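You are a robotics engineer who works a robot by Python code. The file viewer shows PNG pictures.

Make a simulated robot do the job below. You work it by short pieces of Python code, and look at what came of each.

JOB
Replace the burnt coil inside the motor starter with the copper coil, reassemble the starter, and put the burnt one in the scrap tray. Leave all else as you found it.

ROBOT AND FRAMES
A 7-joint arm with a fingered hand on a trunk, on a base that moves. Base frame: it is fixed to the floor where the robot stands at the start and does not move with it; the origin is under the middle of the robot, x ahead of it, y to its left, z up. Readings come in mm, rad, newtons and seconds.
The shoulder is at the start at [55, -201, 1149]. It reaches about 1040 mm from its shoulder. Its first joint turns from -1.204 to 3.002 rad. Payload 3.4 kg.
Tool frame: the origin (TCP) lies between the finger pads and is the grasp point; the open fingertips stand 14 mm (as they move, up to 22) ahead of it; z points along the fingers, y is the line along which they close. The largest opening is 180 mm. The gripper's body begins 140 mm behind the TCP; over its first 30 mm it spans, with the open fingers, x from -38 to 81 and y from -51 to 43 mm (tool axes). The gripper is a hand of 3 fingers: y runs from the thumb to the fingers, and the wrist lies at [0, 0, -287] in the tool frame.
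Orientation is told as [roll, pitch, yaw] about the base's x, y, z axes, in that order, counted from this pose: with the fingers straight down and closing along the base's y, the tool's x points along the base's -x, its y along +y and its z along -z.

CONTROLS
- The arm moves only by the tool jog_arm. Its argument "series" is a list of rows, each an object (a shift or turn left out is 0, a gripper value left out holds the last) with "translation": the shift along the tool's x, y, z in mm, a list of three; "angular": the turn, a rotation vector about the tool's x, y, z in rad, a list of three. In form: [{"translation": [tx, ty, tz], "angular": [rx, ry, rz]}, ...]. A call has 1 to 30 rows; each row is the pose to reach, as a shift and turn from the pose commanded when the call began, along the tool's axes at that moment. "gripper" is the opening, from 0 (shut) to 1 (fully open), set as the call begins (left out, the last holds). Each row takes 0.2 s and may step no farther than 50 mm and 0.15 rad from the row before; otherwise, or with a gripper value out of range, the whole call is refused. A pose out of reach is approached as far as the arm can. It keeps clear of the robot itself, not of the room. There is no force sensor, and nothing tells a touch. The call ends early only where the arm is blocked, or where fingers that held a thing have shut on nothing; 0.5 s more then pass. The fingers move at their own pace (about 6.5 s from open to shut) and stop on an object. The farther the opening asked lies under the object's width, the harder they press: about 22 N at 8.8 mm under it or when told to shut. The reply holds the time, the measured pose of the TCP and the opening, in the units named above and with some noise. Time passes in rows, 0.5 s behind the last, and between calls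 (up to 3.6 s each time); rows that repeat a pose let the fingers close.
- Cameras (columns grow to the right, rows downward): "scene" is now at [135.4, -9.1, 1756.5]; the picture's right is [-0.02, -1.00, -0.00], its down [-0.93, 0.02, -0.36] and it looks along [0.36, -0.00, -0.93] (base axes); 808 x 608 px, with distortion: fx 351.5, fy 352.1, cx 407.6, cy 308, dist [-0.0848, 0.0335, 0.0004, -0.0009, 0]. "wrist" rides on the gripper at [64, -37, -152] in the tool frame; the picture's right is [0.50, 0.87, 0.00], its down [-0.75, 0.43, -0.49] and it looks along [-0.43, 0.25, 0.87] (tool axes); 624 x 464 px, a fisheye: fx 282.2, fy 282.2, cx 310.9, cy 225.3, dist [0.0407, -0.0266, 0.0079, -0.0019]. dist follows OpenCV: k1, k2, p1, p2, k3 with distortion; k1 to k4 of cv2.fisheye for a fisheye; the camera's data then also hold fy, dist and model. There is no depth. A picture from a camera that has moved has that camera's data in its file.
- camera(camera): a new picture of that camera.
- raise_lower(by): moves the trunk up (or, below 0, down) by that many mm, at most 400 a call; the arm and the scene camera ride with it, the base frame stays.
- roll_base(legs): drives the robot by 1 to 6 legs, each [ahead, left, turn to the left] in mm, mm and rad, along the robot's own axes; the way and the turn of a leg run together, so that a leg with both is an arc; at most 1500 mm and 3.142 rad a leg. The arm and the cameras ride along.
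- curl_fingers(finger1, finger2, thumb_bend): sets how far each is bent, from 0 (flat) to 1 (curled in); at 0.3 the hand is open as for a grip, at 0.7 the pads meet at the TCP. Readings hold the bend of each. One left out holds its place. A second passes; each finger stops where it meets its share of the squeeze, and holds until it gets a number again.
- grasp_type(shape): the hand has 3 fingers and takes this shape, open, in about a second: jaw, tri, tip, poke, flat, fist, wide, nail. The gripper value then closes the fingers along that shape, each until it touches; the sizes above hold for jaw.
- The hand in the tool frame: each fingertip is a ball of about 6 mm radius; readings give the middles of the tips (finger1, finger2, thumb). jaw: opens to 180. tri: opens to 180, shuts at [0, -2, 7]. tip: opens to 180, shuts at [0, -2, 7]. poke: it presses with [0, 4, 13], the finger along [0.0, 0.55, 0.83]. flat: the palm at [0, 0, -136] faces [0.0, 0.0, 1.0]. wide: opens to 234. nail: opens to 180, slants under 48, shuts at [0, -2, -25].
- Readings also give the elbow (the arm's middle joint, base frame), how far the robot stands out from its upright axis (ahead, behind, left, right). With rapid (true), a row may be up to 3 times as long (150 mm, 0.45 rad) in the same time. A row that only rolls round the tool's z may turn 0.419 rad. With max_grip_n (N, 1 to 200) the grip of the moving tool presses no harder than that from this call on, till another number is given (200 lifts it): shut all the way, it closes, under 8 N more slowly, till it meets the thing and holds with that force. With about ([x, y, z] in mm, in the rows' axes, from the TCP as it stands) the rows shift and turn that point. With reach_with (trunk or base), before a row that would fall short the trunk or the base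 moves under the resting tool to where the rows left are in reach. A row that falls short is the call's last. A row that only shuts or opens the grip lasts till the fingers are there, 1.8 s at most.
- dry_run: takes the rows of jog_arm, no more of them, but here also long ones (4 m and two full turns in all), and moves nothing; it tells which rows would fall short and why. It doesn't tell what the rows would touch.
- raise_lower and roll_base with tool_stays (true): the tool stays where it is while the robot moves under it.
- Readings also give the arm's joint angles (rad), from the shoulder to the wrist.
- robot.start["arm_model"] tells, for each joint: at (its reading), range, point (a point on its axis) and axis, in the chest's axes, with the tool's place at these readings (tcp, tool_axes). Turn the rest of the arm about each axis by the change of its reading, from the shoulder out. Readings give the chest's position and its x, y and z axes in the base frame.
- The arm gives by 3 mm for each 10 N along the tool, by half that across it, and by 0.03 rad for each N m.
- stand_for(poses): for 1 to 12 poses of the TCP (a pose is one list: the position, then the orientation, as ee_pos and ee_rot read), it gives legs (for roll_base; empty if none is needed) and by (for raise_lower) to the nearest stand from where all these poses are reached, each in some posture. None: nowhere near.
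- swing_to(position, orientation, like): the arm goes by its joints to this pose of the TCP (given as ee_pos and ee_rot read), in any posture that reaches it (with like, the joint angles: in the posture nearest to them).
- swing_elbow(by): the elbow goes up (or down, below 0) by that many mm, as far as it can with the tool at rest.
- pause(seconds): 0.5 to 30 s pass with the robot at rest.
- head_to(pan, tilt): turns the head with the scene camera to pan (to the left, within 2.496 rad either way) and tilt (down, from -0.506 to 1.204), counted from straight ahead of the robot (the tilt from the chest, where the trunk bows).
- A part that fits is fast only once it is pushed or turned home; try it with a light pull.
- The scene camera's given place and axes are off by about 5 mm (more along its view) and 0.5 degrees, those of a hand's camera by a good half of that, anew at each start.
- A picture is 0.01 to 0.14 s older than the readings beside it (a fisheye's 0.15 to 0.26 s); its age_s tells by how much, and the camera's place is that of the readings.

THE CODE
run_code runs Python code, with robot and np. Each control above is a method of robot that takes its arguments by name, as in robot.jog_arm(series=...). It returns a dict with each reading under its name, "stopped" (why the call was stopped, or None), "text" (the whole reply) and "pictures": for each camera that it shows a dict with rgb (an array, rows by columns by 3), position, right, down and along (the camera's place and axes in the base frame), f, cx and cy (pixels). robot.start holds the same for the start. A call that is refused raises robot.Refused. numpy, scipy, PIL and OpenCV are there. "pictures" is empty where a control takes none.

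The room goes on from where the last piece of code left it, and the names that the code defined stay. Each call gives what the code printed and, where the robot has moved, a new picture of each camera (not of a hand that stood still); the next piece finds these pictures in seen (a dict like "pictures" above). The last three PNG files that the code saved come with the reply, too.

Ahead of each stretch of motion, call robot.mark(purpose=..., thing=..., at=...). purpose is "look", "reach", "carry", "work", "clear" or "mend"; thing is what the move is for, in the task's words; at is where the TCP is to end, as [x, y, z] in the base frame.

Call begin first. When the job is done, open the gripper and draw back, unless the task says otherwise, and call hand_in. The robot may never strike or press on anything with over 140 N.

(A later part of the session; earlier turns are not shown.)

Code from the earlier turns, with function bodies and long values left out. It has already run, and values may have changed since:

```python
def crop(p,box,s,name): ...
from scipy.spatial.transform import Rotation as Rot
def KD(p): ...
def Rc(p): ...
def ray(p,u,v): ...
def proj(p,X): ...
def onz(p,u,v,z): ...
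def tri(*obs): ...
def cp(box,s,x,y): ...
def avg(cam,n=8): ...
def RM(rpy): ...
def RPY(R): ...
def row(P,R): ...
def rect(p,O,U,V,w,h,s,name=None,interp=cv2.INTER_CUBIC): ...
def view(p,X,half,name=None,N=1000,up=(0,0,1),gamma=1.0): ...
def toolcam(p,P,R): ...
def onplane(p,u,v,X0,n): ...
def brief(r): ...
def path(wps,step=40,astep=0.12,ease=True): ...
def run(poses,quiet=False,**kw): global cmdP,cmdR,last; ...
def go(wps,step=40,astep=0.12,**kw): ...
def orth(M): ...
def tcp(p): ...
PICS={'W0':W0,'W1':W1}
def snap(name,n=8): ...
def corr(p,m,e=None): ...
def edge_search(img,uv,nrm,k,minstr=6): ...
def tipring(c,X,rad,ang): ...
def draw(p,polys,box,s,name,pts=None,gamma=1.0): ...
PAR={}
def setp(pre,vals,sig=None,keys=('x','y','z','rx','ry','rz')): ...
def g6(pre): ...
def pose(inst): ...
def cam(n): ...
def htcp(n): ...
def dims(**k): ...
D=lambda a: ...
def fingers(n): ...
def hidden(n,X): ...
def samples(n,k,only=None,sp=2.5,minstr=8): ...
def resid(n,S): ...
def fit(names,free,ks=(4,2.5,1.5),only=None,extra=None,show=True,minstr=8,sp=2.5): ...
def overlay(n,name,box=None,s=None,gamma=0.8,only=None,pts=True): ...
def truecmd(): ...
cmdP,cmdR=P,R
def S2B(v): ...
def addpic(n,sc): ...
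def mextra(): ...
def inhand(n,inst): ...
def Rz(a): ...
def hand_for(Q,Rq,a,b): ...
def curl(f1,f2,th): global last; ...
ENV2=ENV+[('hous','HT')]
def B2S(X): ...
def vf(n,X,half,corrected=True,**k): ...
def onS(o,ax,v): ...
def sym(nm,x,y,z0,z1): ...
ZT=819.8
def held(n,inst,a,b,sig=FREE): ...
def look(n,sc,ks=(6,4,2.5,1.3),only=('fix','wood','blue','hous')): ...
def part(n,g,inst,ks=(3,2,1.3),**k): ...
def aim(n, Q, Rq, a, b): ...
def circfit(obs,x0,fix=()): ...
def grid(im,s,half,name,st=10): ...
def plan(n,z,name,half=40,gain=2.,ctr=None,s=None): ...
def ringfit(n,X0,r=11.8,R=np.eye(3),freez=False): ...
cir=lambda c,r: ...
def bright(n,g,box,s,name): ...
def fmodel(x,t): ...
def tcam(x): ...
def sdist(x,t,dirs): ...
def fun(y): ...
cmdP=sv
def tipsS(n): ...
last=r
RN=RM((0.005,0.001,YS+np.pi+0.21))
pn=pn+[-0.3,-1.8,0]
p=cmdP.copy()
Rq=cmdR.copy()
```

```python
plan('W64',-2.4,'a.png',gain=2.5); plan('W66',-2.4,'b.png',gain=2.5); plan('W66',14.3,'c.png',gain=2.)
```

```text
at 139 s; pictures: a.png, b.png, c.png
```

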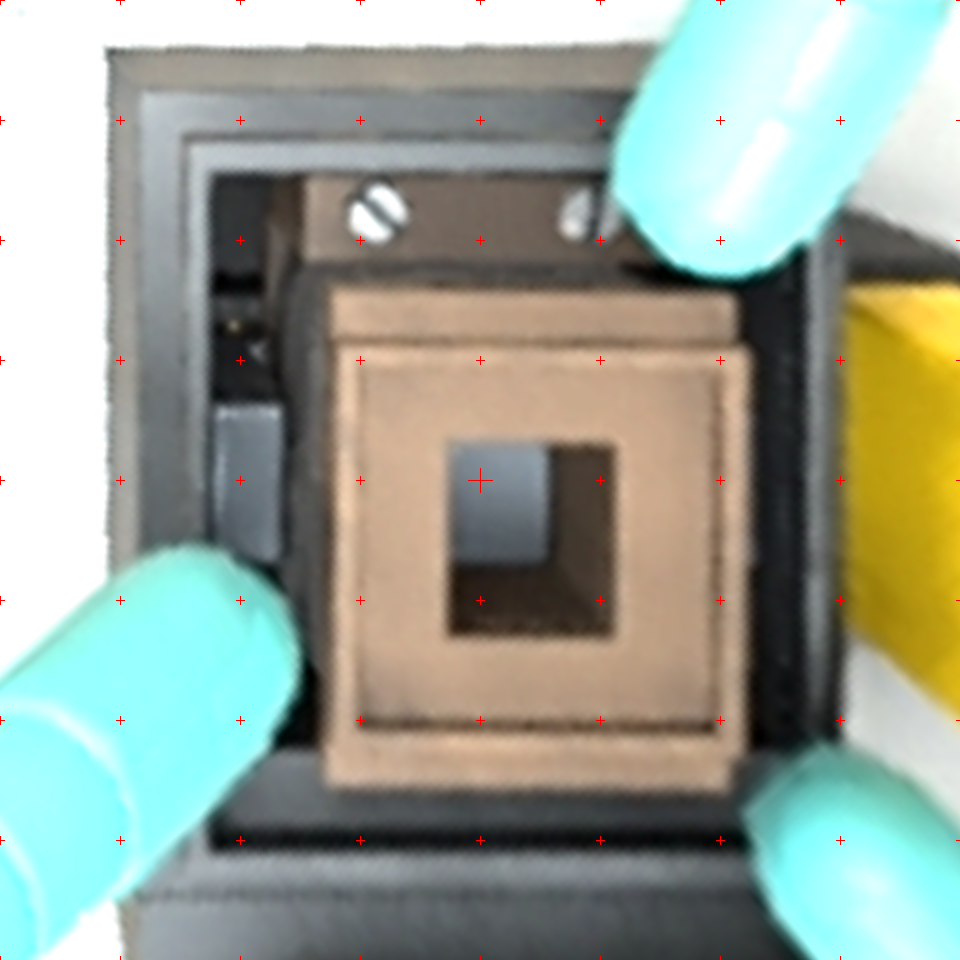

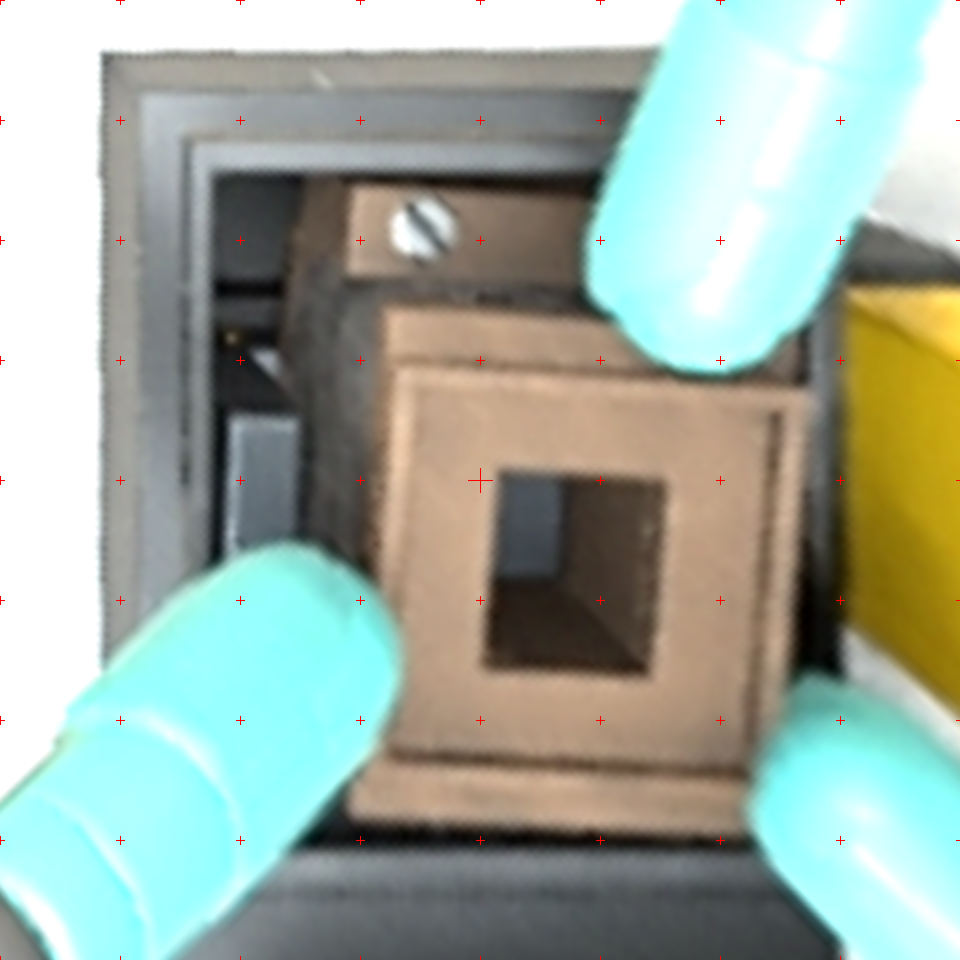

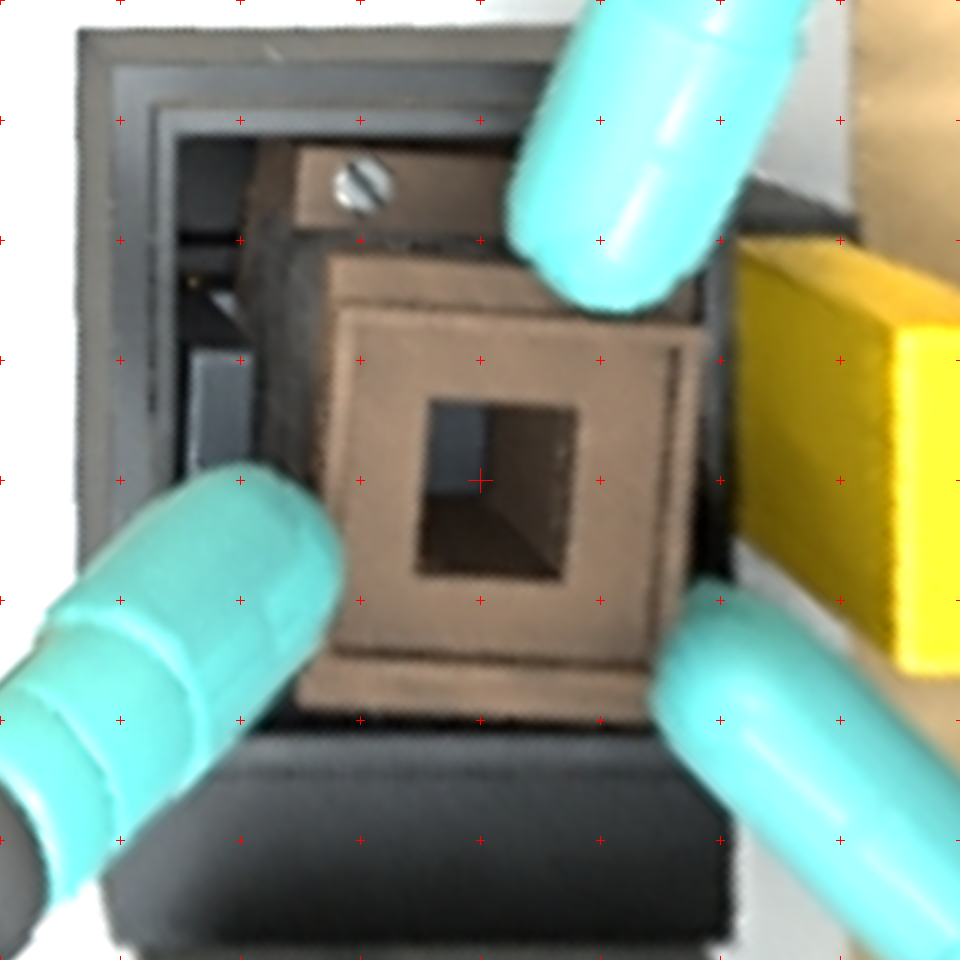

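```python
p=cmdP.copy(); Rq=cmdR.copy()
r=run([(p+[x,y,z],Rz(a_)@Rq) for x,y,z,a_ in ((0.1,0.3,0,0.025),(0.2,0.6,0,0.05),(0.2,0.7,0.5,0.07),(0.2,0.7,1.5,0.075),(0.2,0.7,3,0.075),(0.2,0.7,4,0.075))]); snap('W67'); look('W67',ENV2); tipsS('W67')
plan('W67',-2.4,'b.png',gain=2.5); plan('W67',B2S(htcp('W67')[0])[2]+24.5,'c.png',gain=2.)
```

```text
t 140.5 pos [518.3, 72.8, 853.5] rot [-0.001, -0.002, -2.837] open 34.7 bend [0.69, 0.67, 0.48] stopped None
  tips [[18.9, 10.9, -26.0], [-21.0, 11.0, -24.4], [-0.4, -23.3, -26.6]] q [1.827, 0.255, -1.777, 1.517, -1.428, 1.412, -0.641]
  cmd [519.027  72.683 853.465] [ 0.005  0.001 -2.831] err [-0.727  0.117  0.035]
W67 tcp from cam [518.069  72.633 851.255] [ 0.001 -0.    -2.837] minus cmd [-0.958 -0.05  -2.21 ]
W67 hand [519.734  73.503 851.848] [ 0.001 -0.001 -2.835] minus cmd [ 0.707  0.82  -1.617] res 0.17
TCP in S [ 0.991 -2.826 -3.717] tips [[22.5, -6.8, 22.3], [-15.1, -20.2, 20.7], [-7.2, 19.0, 22.9]]
at 141 s; pictures: scene, wrist, b.png, c.png
```

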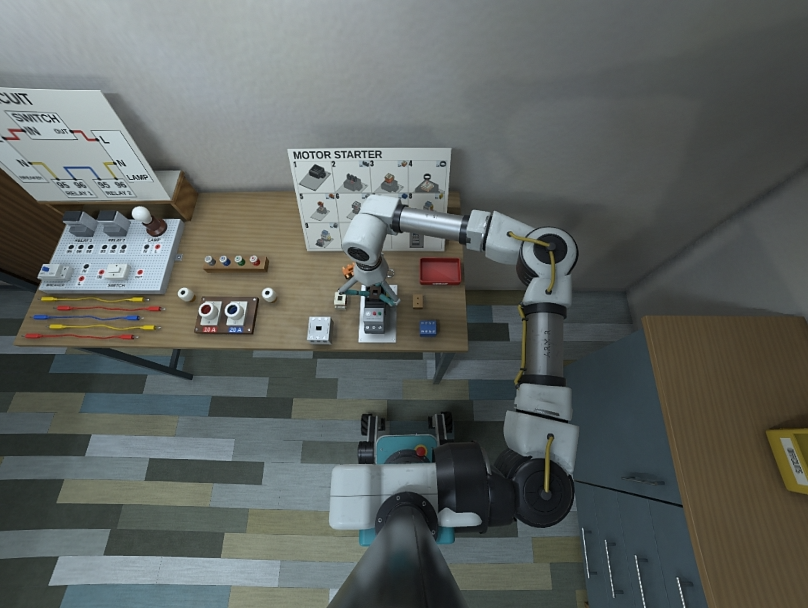

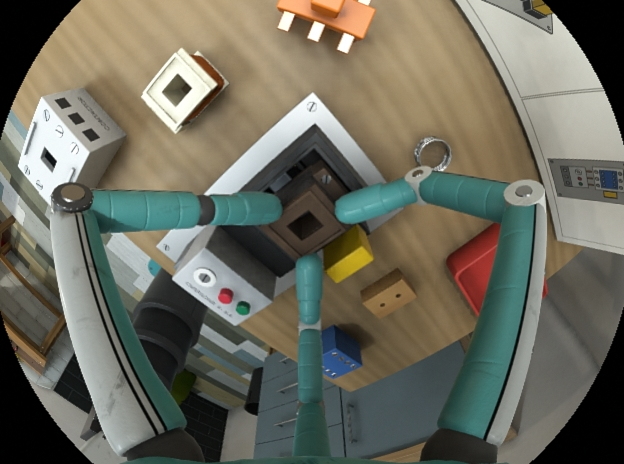

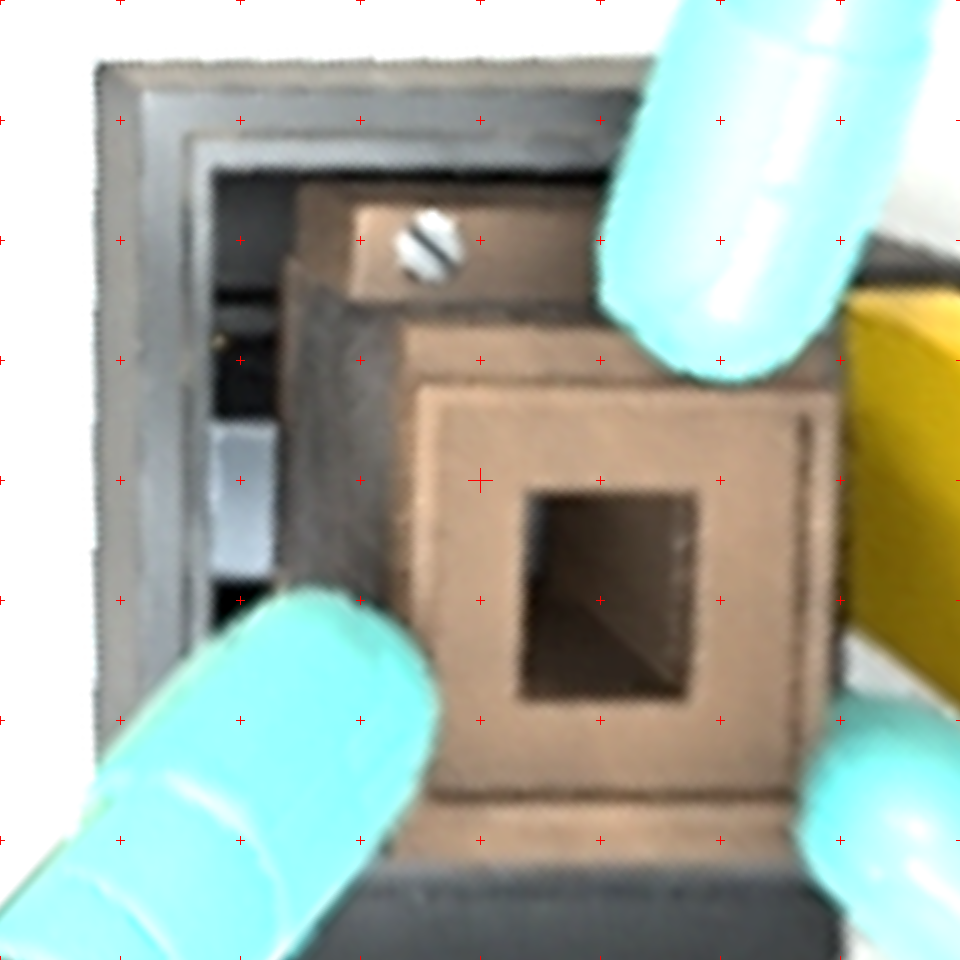

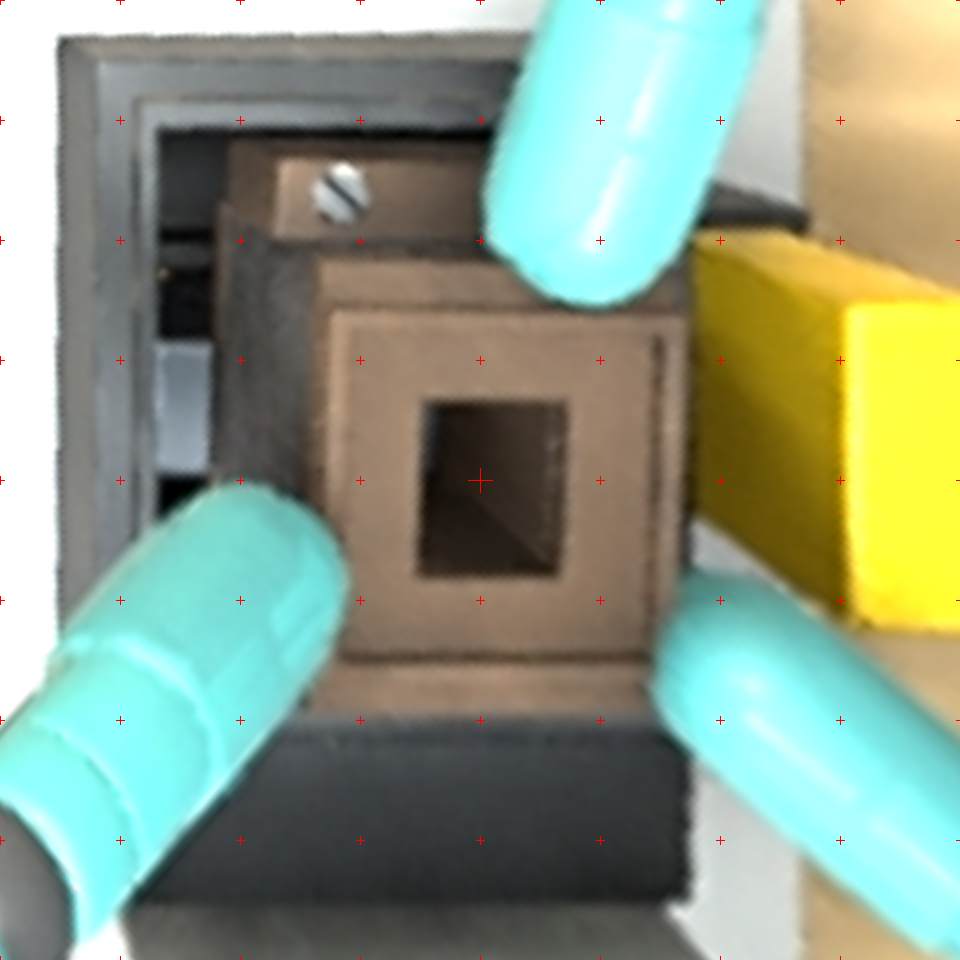

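```python
p=cmdP.copy(); Rq=cmdR.copy()
r=run([(p+[x,0,z],Rz(0.01)@Rq) for x,z in ((0.5,1),(0.9,3),(1,6),(1,10),(1,15),(1,20),(1,24))]); snap('W68'); look('W68',ENV2); tipsS('W68')
bright('W67',1.7,(225,135,385,285),7,'b.png'); bright('W68',1.7,(225,135,385,285),7,'c.png')
print([tri((cam('W50'),*a_),(cam('W2'),*b_)) for a_,b_ in [((503,125),(165,186)),((565,198),(83,152)),((522,251),(97,96))]])
```

```text
t 142.6 pos [519.2, 73.1, 877.7] rot [0.001, 0.002, -2.82] open 35.6 bend [0.69, 0.68, 0.48] stopped None
  tips [[18.9, 10.9, -26.0], [-21.7, 11.3, -26.4], [0.2, -22.9, -25.5]] q [1.859, 0.258, -1.752, 1.518, -1.403, 1.443, -0.658]
  cmd [520.027  72.683 877.465] [ 0.005  0.001 -2.821] err [-0.827  0.417  0.235]
W68 tcp from cam [519.634  73.567 876.453] [ 0.001  0.003 -2.82 ] minus cmd [-0.393  0.884 -1.012]
W68 hand [520.439  73.88  876.29 ] [ 0.001  0.002 -2.82 ] minus cmd [ 0.412  1.197 -1.175] res 0.15
TCP in S [ 1.683 -2.425 20.725] tips [[23.1, -6.1, 46.8], [-14.8, -20.6, 47.1], [-6.2, 19.1, 46.2]]
[(array([636.3, -59.3, 822.5]), [4.6, 4.6]), (array([ 631.4, -171.9,  842.1]), [1.3, 1.3]), (array([ 558.6, -167.9,  841.8]), [0.6, 0.6])]
at 143 s; pictures: scene, wrist, b.png, c.png
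```

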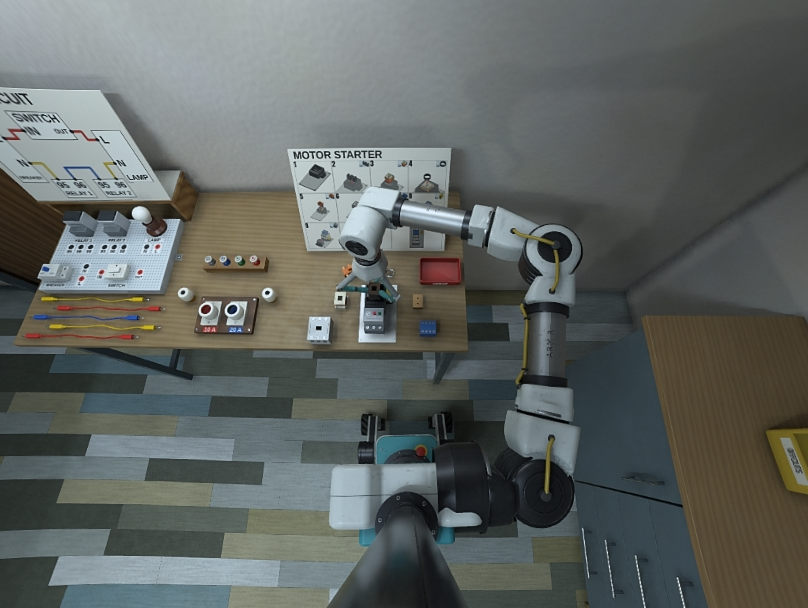

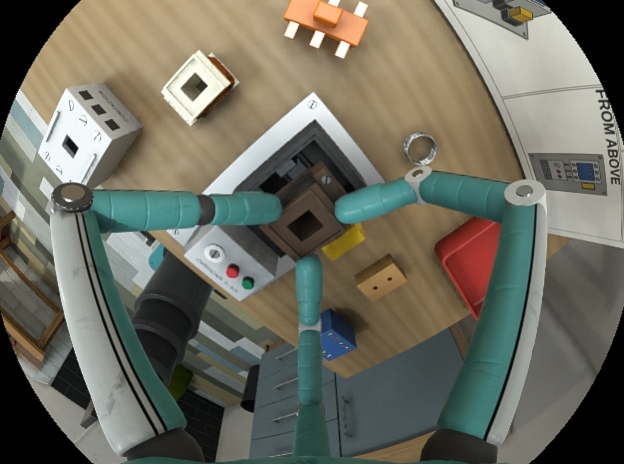

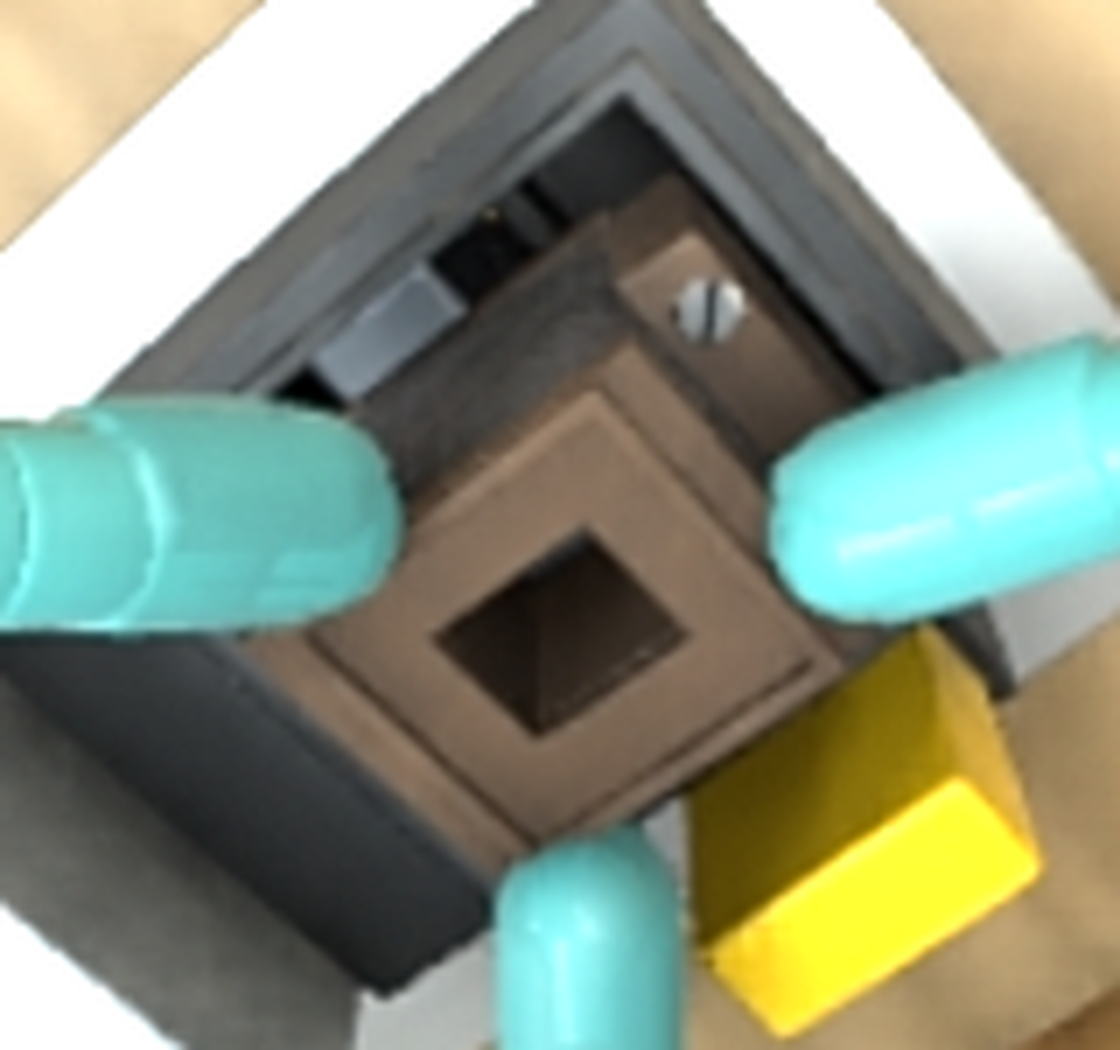

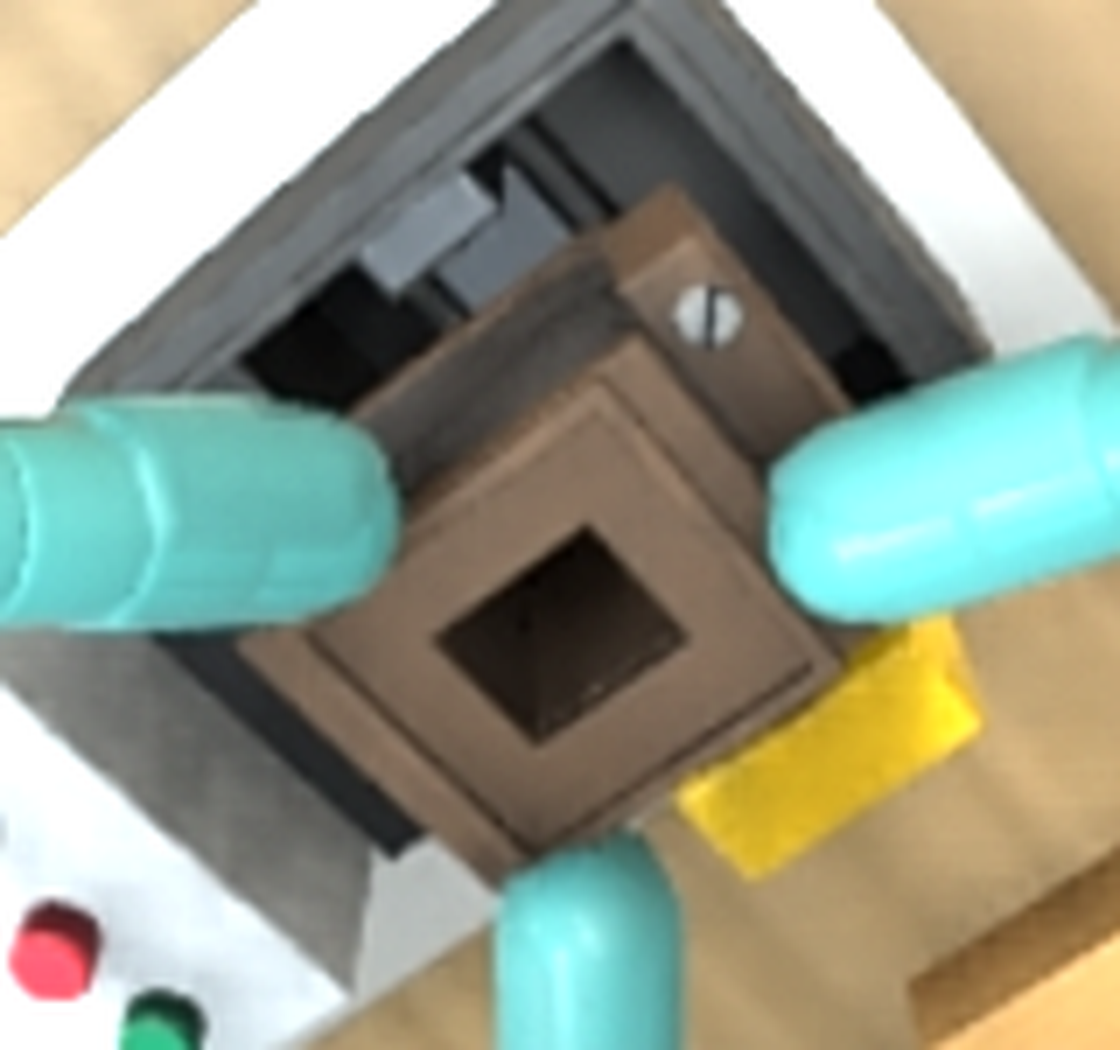

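```python
setp('K68',[*S2B((0,1,18)),80,0,-50],[3,3,2,100,100,60]); a,b=part('W68','coil','K68',ks=(5,3,2,1.3),minstr=3)
overlay('W68','a.png',box=(235,140,385,285),gamma=0.6,only=('coil',))
Pp=np.array([589.,-107,ZT+2+4]); Rq=cmdR.copy()
robot.mark(purpose='carry',thing='burnt coil, into the scrap tray',at=Pp.round().tolist())
ps=[(cmdP+[2,0,1.5],Rq)]+path([((548,66,886),None),((578,0,876),None),((587,-80,864),None),(Pp+[0,3,26],None),(Pp+[0,0,12],None)],step=17)+[(Pp+[0,0,z],Rq) for z in (7,4.5)]
r=run(ps); snap('W69'); look('W69',ENV2); held('W69','K69',a,b,[2,2,1,60,60,60]); a,b=part('W69','coil','K69',minstr=3)
P,R=pose('K69'); print('lowest',min((P+R@[x,y,0])[2] for x in (-19,25) for y in (-15.5,15.5))-ZT)
overlay('W69','b.png',box=(235,140,385,285),gamma=0.6,only=('coil',))
```

```text
{'W68': (192, 0.38)}
K68 x=517.20(0.16) y=78.10(0.22) z=873.07(0.34) rx=117.32(7.81) ry=34.46(6.13) rz=-98.51(6.99)
in hand W68 K68 [-1.745 -5.025  3.212] [0.113 0.048 2.726]
t 146.9 pos [590.0, -107.7, 828.5] rot [0.005, 0.0, -2.822] open 34.3 bend [0.69, 0.68, 0.48] stopped None
  tips [[18.9, 10.9, -26.0], [-19.1, 11.6, -25.7], [0.2, -22.9, -25.5]] q [1.794, 0.604, -1.806, 1.506, -1.482, 1.407, -1.007]
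  cmd [ 589.  -107.   830.3] [ 0.005  0.001 -2.821] err [ 1.  -0.7 -1.8]
W69 tcp from cam [ 587.506 -108.26   829.088] [ 0.005  0.    -2.822] minus cmd [-1.494 -1.26  -1.212]
W69 hand [ 589.358 -106.626  828.827] [ 0.007  0.001 -2.821] minus cmd [ 0.358  0.374 -1.473] res 0.22
{'W69': (65, 0.43)}
K69 x=586.22(0.63) y=-102.97(0.50) z=825.41(0.71) rx=106.95(13.62) ry=-10.52(17.21) rz=-126.81(11.84)
in hand W69 K69 [-1.828 -4.477  3.381] [0.113 0.007 2.694]
lowest 3.8747342339351007
at 147 s; pictures: scene, wrist, a.png, b.png
```

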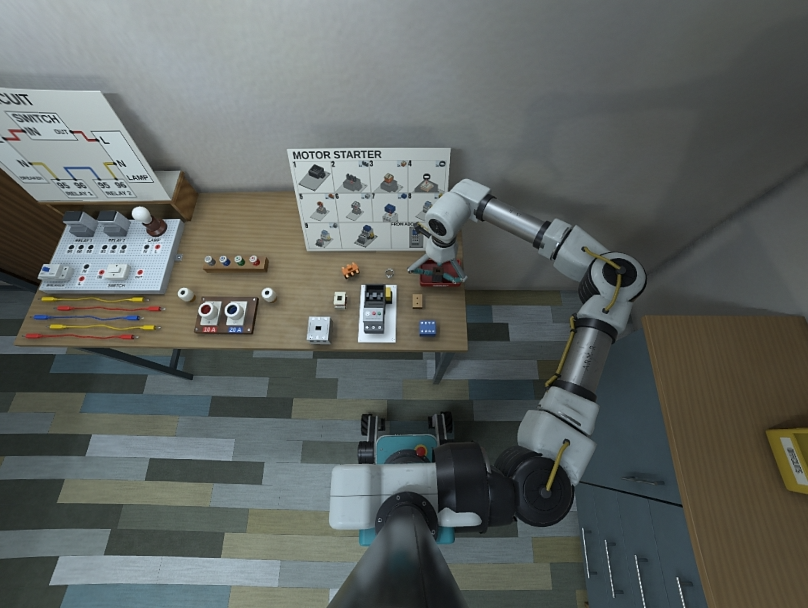

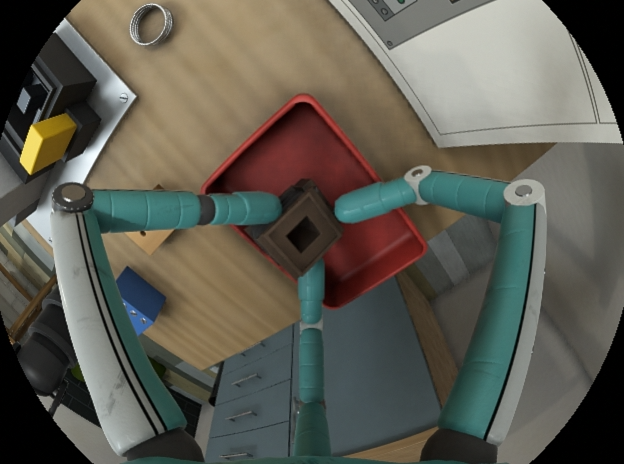

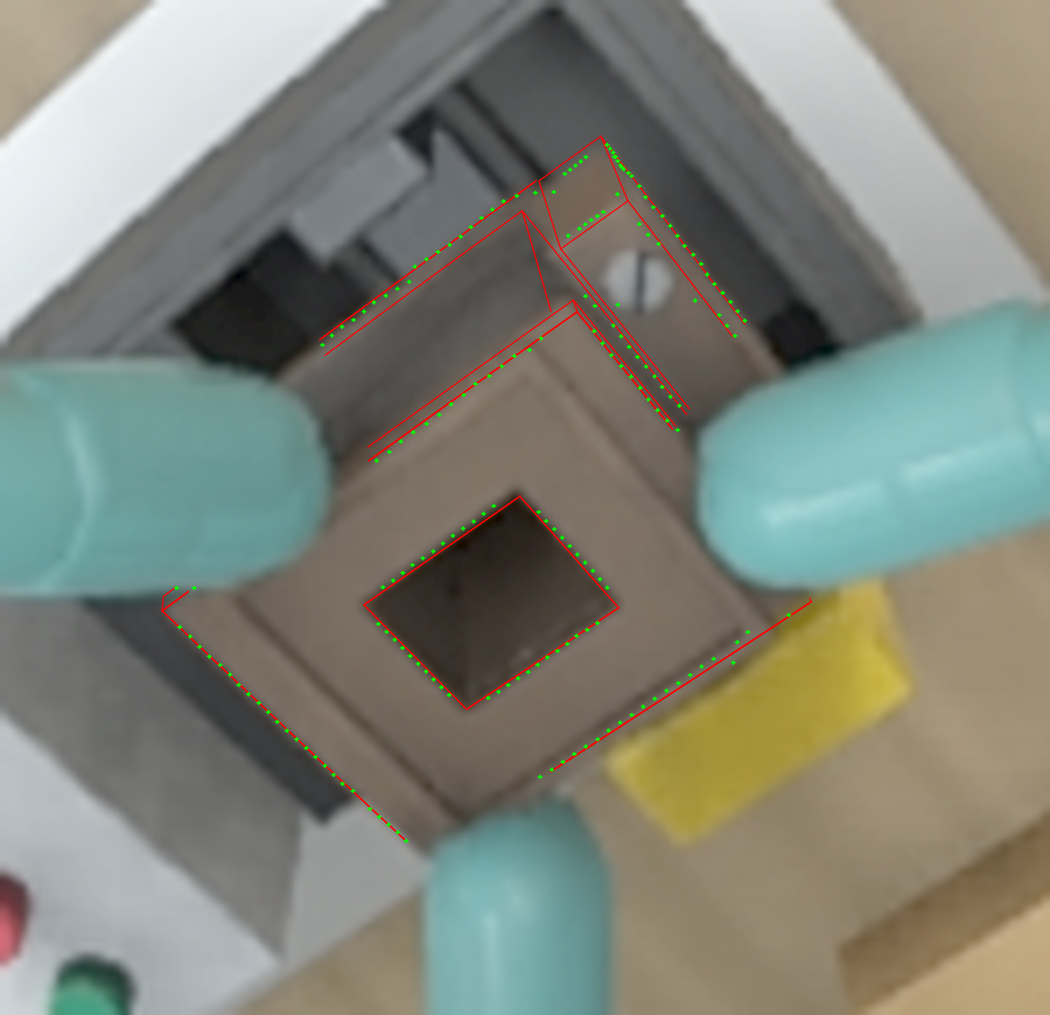

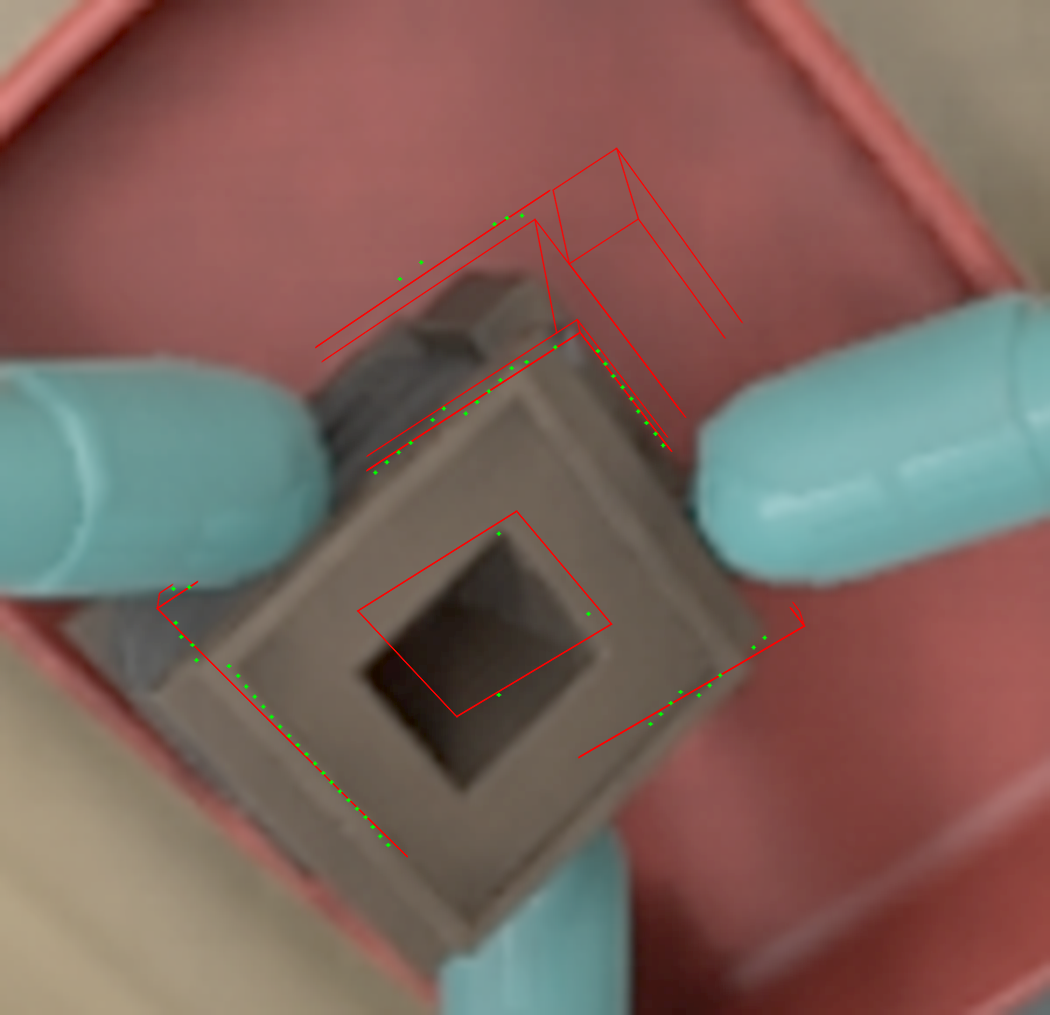

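```python
print(cmdP,RPY(cmdR))
```

```text
[ 589.  -107.   830.3] [ 0.005  0.001 -2.821]
at 147 s; pictures: none, as the robot has not moved
```

```python
snap('W70'); bright('W70',1.3,(0,0,624,464),2,'a.png')
sc=avg('scene'); crop(sc,(300,150,600,400),4,'b.png')
brief(last)
```

```text
W70 tcp from cam [ 587.506 -108.26   829.088] [ 0.005  0.    -2.822] minus cmd [-1.494 -1.26  -1.212]
t 146.9 pos [590.0, -107.7, 828.5] rot [0.005, 0.0, -2.822] open 34.3 bend [0.69, 0.68, 0.48] stopped None
  tips [[18.9, 10.9, -26.0], [-19.1, 11.6, -25.7], [0.2, -22.9, -25.5]] q [1.794, 0.604, -1.806, 1.506, -1.482, 1.407, -1.007]
at 147 s; pictures: a.png, b.png
```

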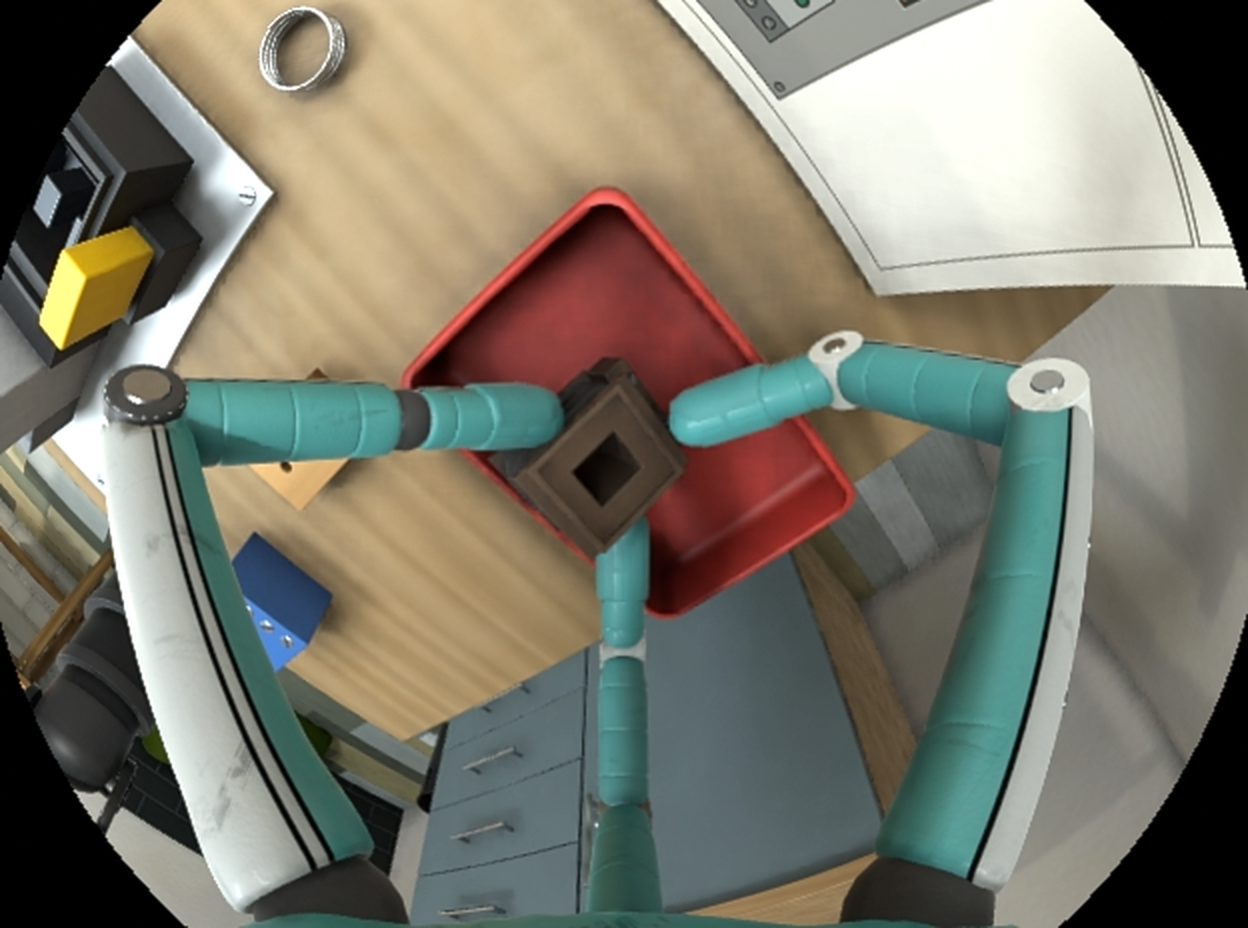

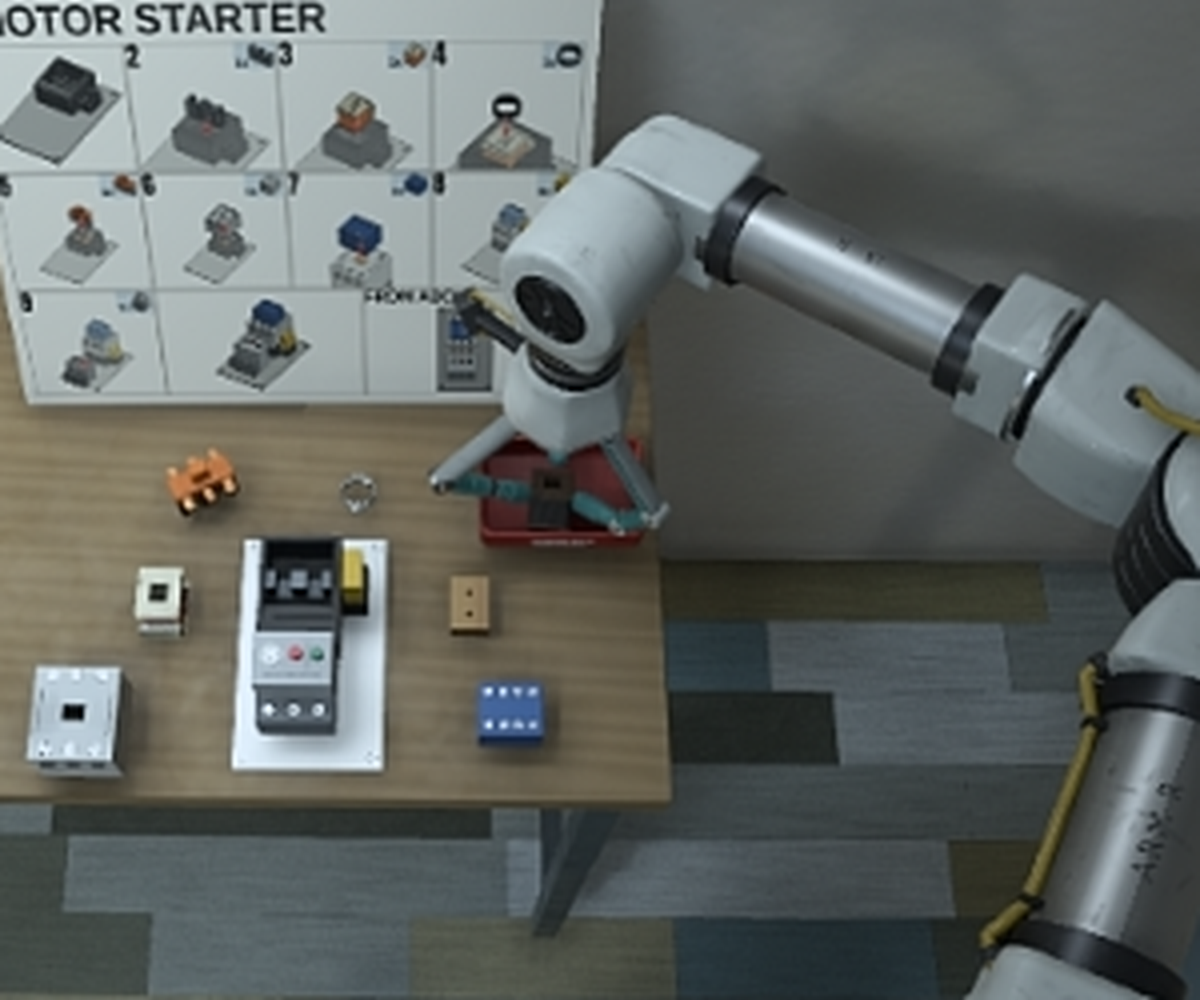

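```python
bright('W70',2.2,(225,160,365,295),8,'a.png')
crop(np.clip(sc['rgb']*1.6,0,255).astype(np.uint8),(405,245,475,300),14,'b.png')
crop(np.clip(robot.start['pictures']['scene']['rgb']*1.3,0,255).astype(np.uint8),(300,150,600,400),4,'c.png')
print({k:round(v,2) for k,v in PAR.items() if '.' not in k})
```

```text
{}
at 147 s; pictures: a.png, b.png, c.png
```

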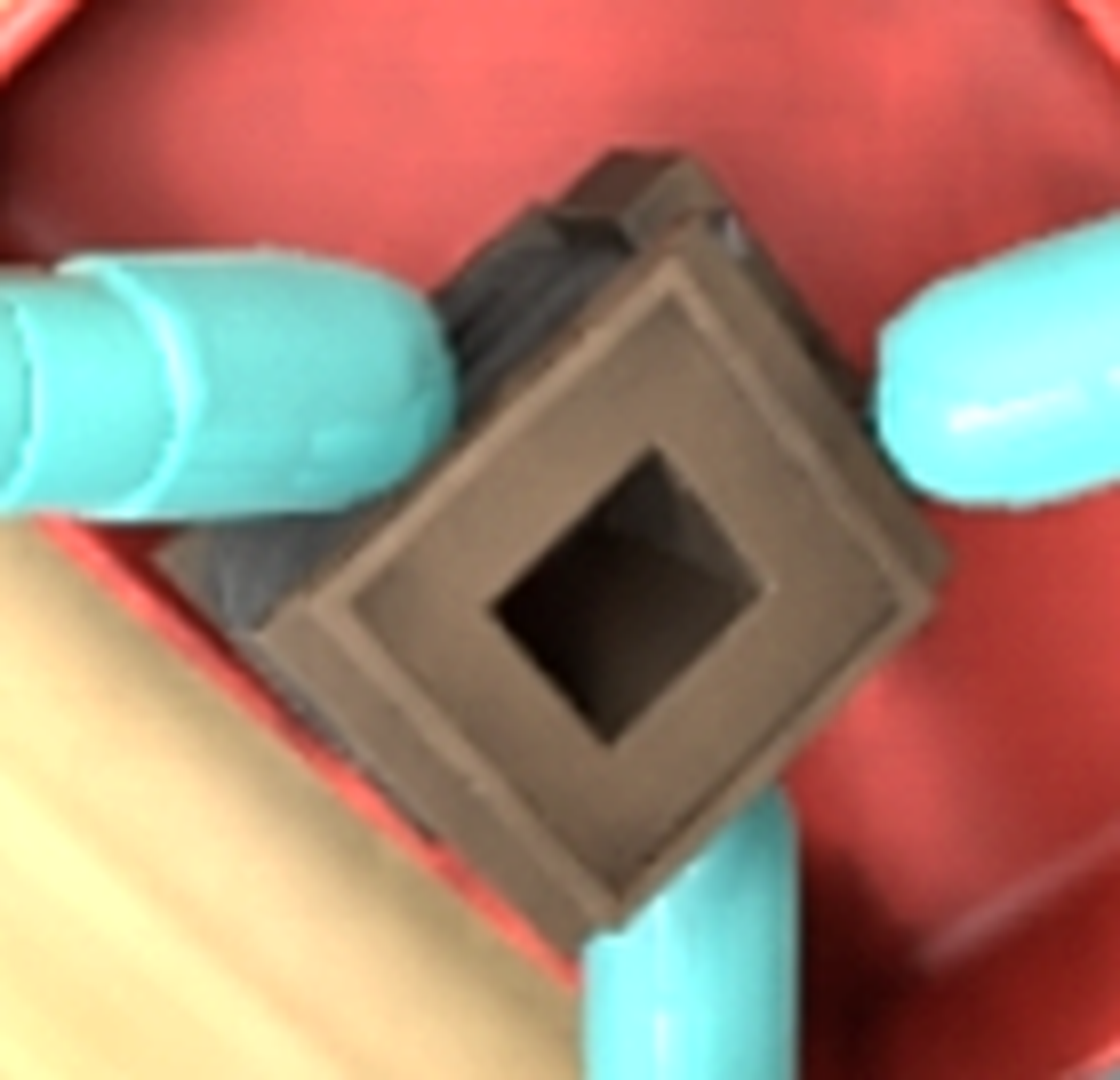

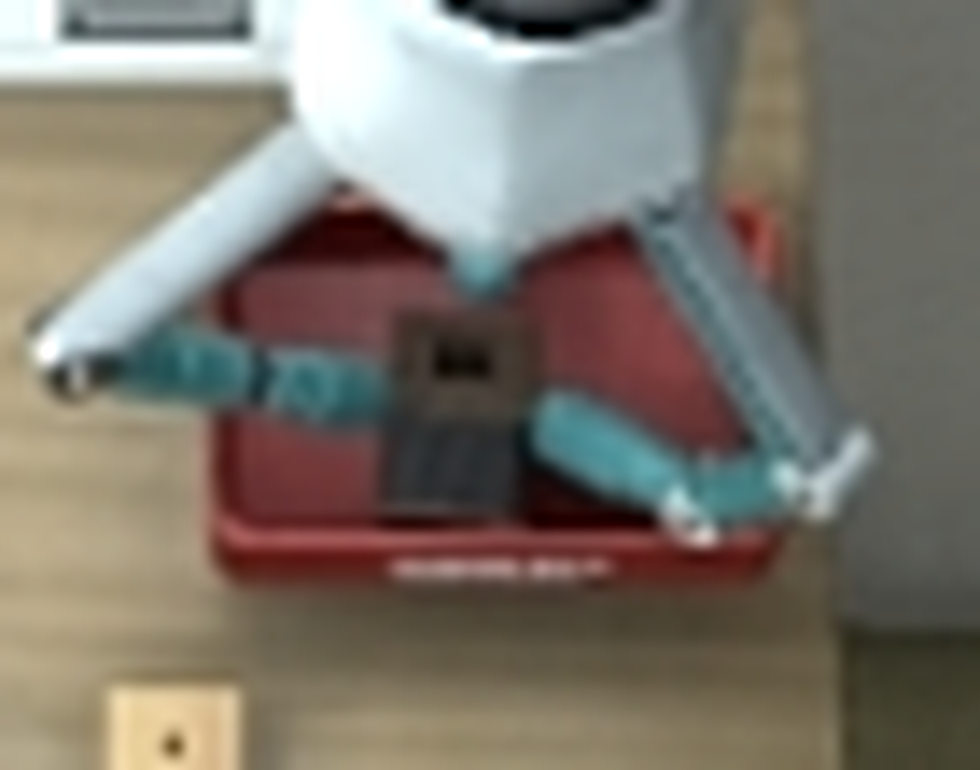

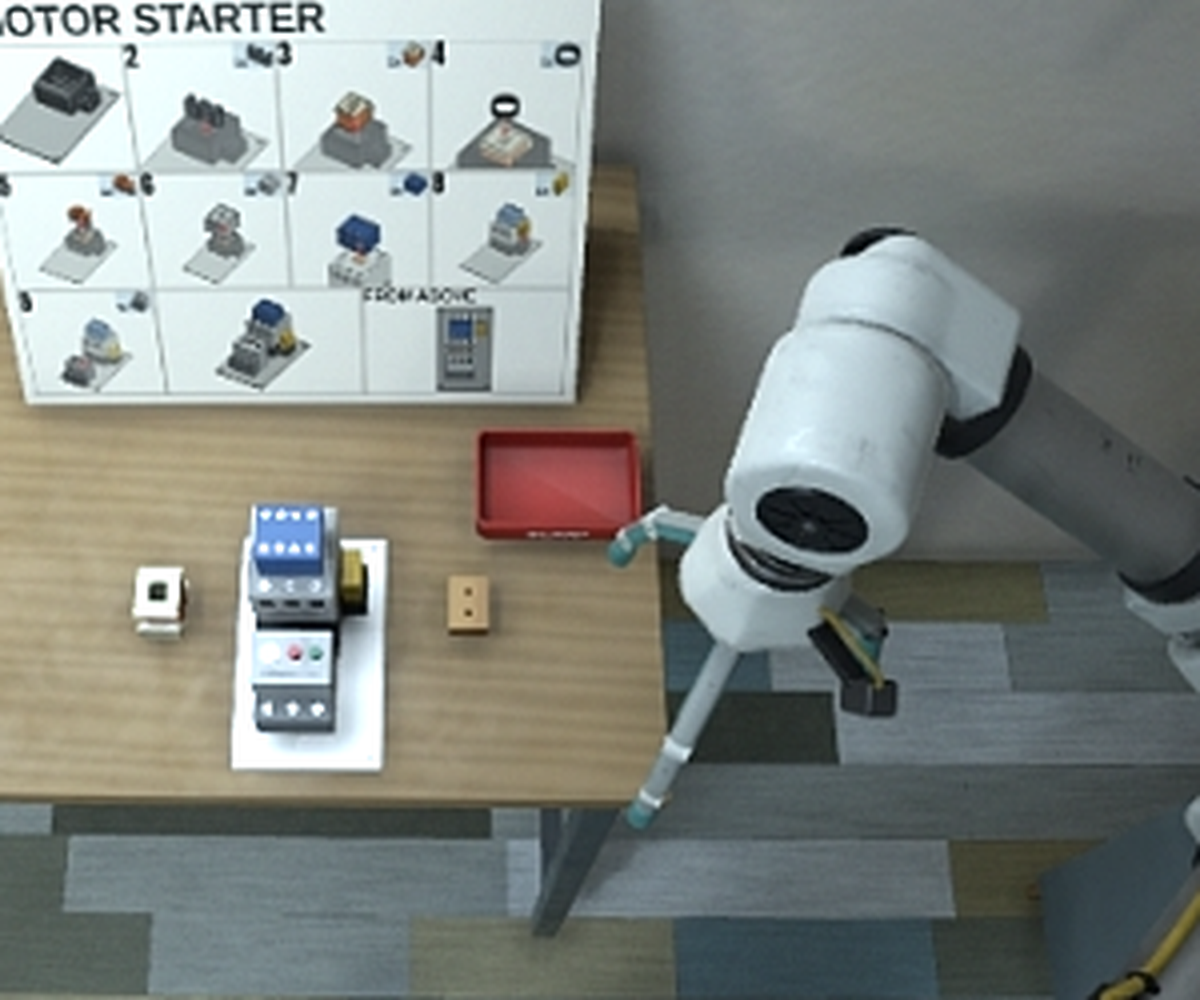

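```python
print({k:round(D(k),2) for k in ('fx','fy','f1','qx','qy','ex','ey','ez')})
fx,fy,f1,qx,qy,ex,ey,ez=[D(k) for k in ('fx','fy','f1','qx','qy','ex','ey','ez')]
M=np.array([(fx,fy,f1),(fx,-fy,f1),(-fx,fy,f1),(qx,qy,f1),(qx,-qy,f1),(-qx,-qy,f1),(-qx,qy,f1),(-fx,fy,0),(ex,ey,0)])
U=np.array([(697,215),(948,565),(265,635),(655,445),(767,590),(610,748),(492,608),(155,560),(615,150)])/8+[225,160]-0.5
from scipy.optimize import least_squares
c=PICS['W70']
def f(v): return (proj(c,v[:3]+M@Rot.from_euler('xyz',v[3:]).as_matrix().T)-U).ravel()
s=least_squares(f,[580,-105,835,0,0.2,0]); print(s.x,abs(s.fun).max())
Rq=Rot.from_euler('xyz',s.x[3:]).as_matrix()
for m in [(-fx,fy,0),(-fx,-fy,0),(ex,ey,0),(ex,-ey,0),(0,0,13)]: print(m,s.x[:3]+Rq@m)
for uv in [(402,385),(610,187),(855,495),(665,617),(500,482),(595,568)]: print(onz(c,np.array(uv)/2,842))
```

```text
{'fx': np.float64(18.97), 'fy': np.float64(15.58), 'f1': np.float64(26.82), 'qx': np.float64(7.22), 'qy': np.float64(6.3), 'ex': np.float64(25.15), 'ey': np.float64(14.87), 'ez': np.float64(14.29)}
[ 570.086 -104.312  835.299    0.013    0.551   -0.118] 1.3456385756301756
(np.float64(-18.96800863541261), np.float64(15.581084290404997), 0) [555.98  -86.946 845.398]
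(np.float64(-18.96800863541261), np.float64(-15.581084290404997), 0) [ 552.099 -117.864  845.065]
(np.float64(25.15479882911241), np.float64(14.868323423078092), 0) [593.218 -92.089 822.286]
(np.float64(25.15479882911241), np.float64(-14.868323423078092), 0) [ 589.515 -121.593  821.968]
(0, 0, 13) [ 576.826 -105.278  846.374]
Traceback (most recent call last):
  File "code83", line 12, in <module>
    for uv in [(402,385),(610,187),(855,495),(665,617),(500,482),(595,568)]: print(onz(c,np.array(uv)/2,842))
                                                                                   ~~~^^^^^^^^^^^^^^^^^^^^^^
TypeError: onz() missing 1 required positional argument: 'z'
at 147 s; pictures: none, as the robot has not moved
```

```python
for uv in [(402,385),(610,187),(855,495),(665,617),(500,482),(595,568)]: print(onz(c,uv[0]/2,uv[1]/2,842))
print([ (k,PICS[k]['cmd'][0]) for k in list(PICS)[-5:]])
```

```text
[552.675 -55.361 842.   ]
[629.769 -56.5   842.   ]
[ 628.181 -172.766  842.   ]
[ 550.683 -172.309  842.   ]
[550.18  -95.695 842.   ]
[ 548.393 -138.869  842.   ]
[('W66', array([518.827,  71.983, 849.465])), ('W67', array([519.027,  72.683, 853.465])), ('W68', array([520.027,  72.683, 877.465])), ('W69', array([ 589. , -107. ,  830.3])), ('W70', array([ 589. , -107. ,  830.3]))]
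at 147 s; pictures: none, as the robot has not moved
```

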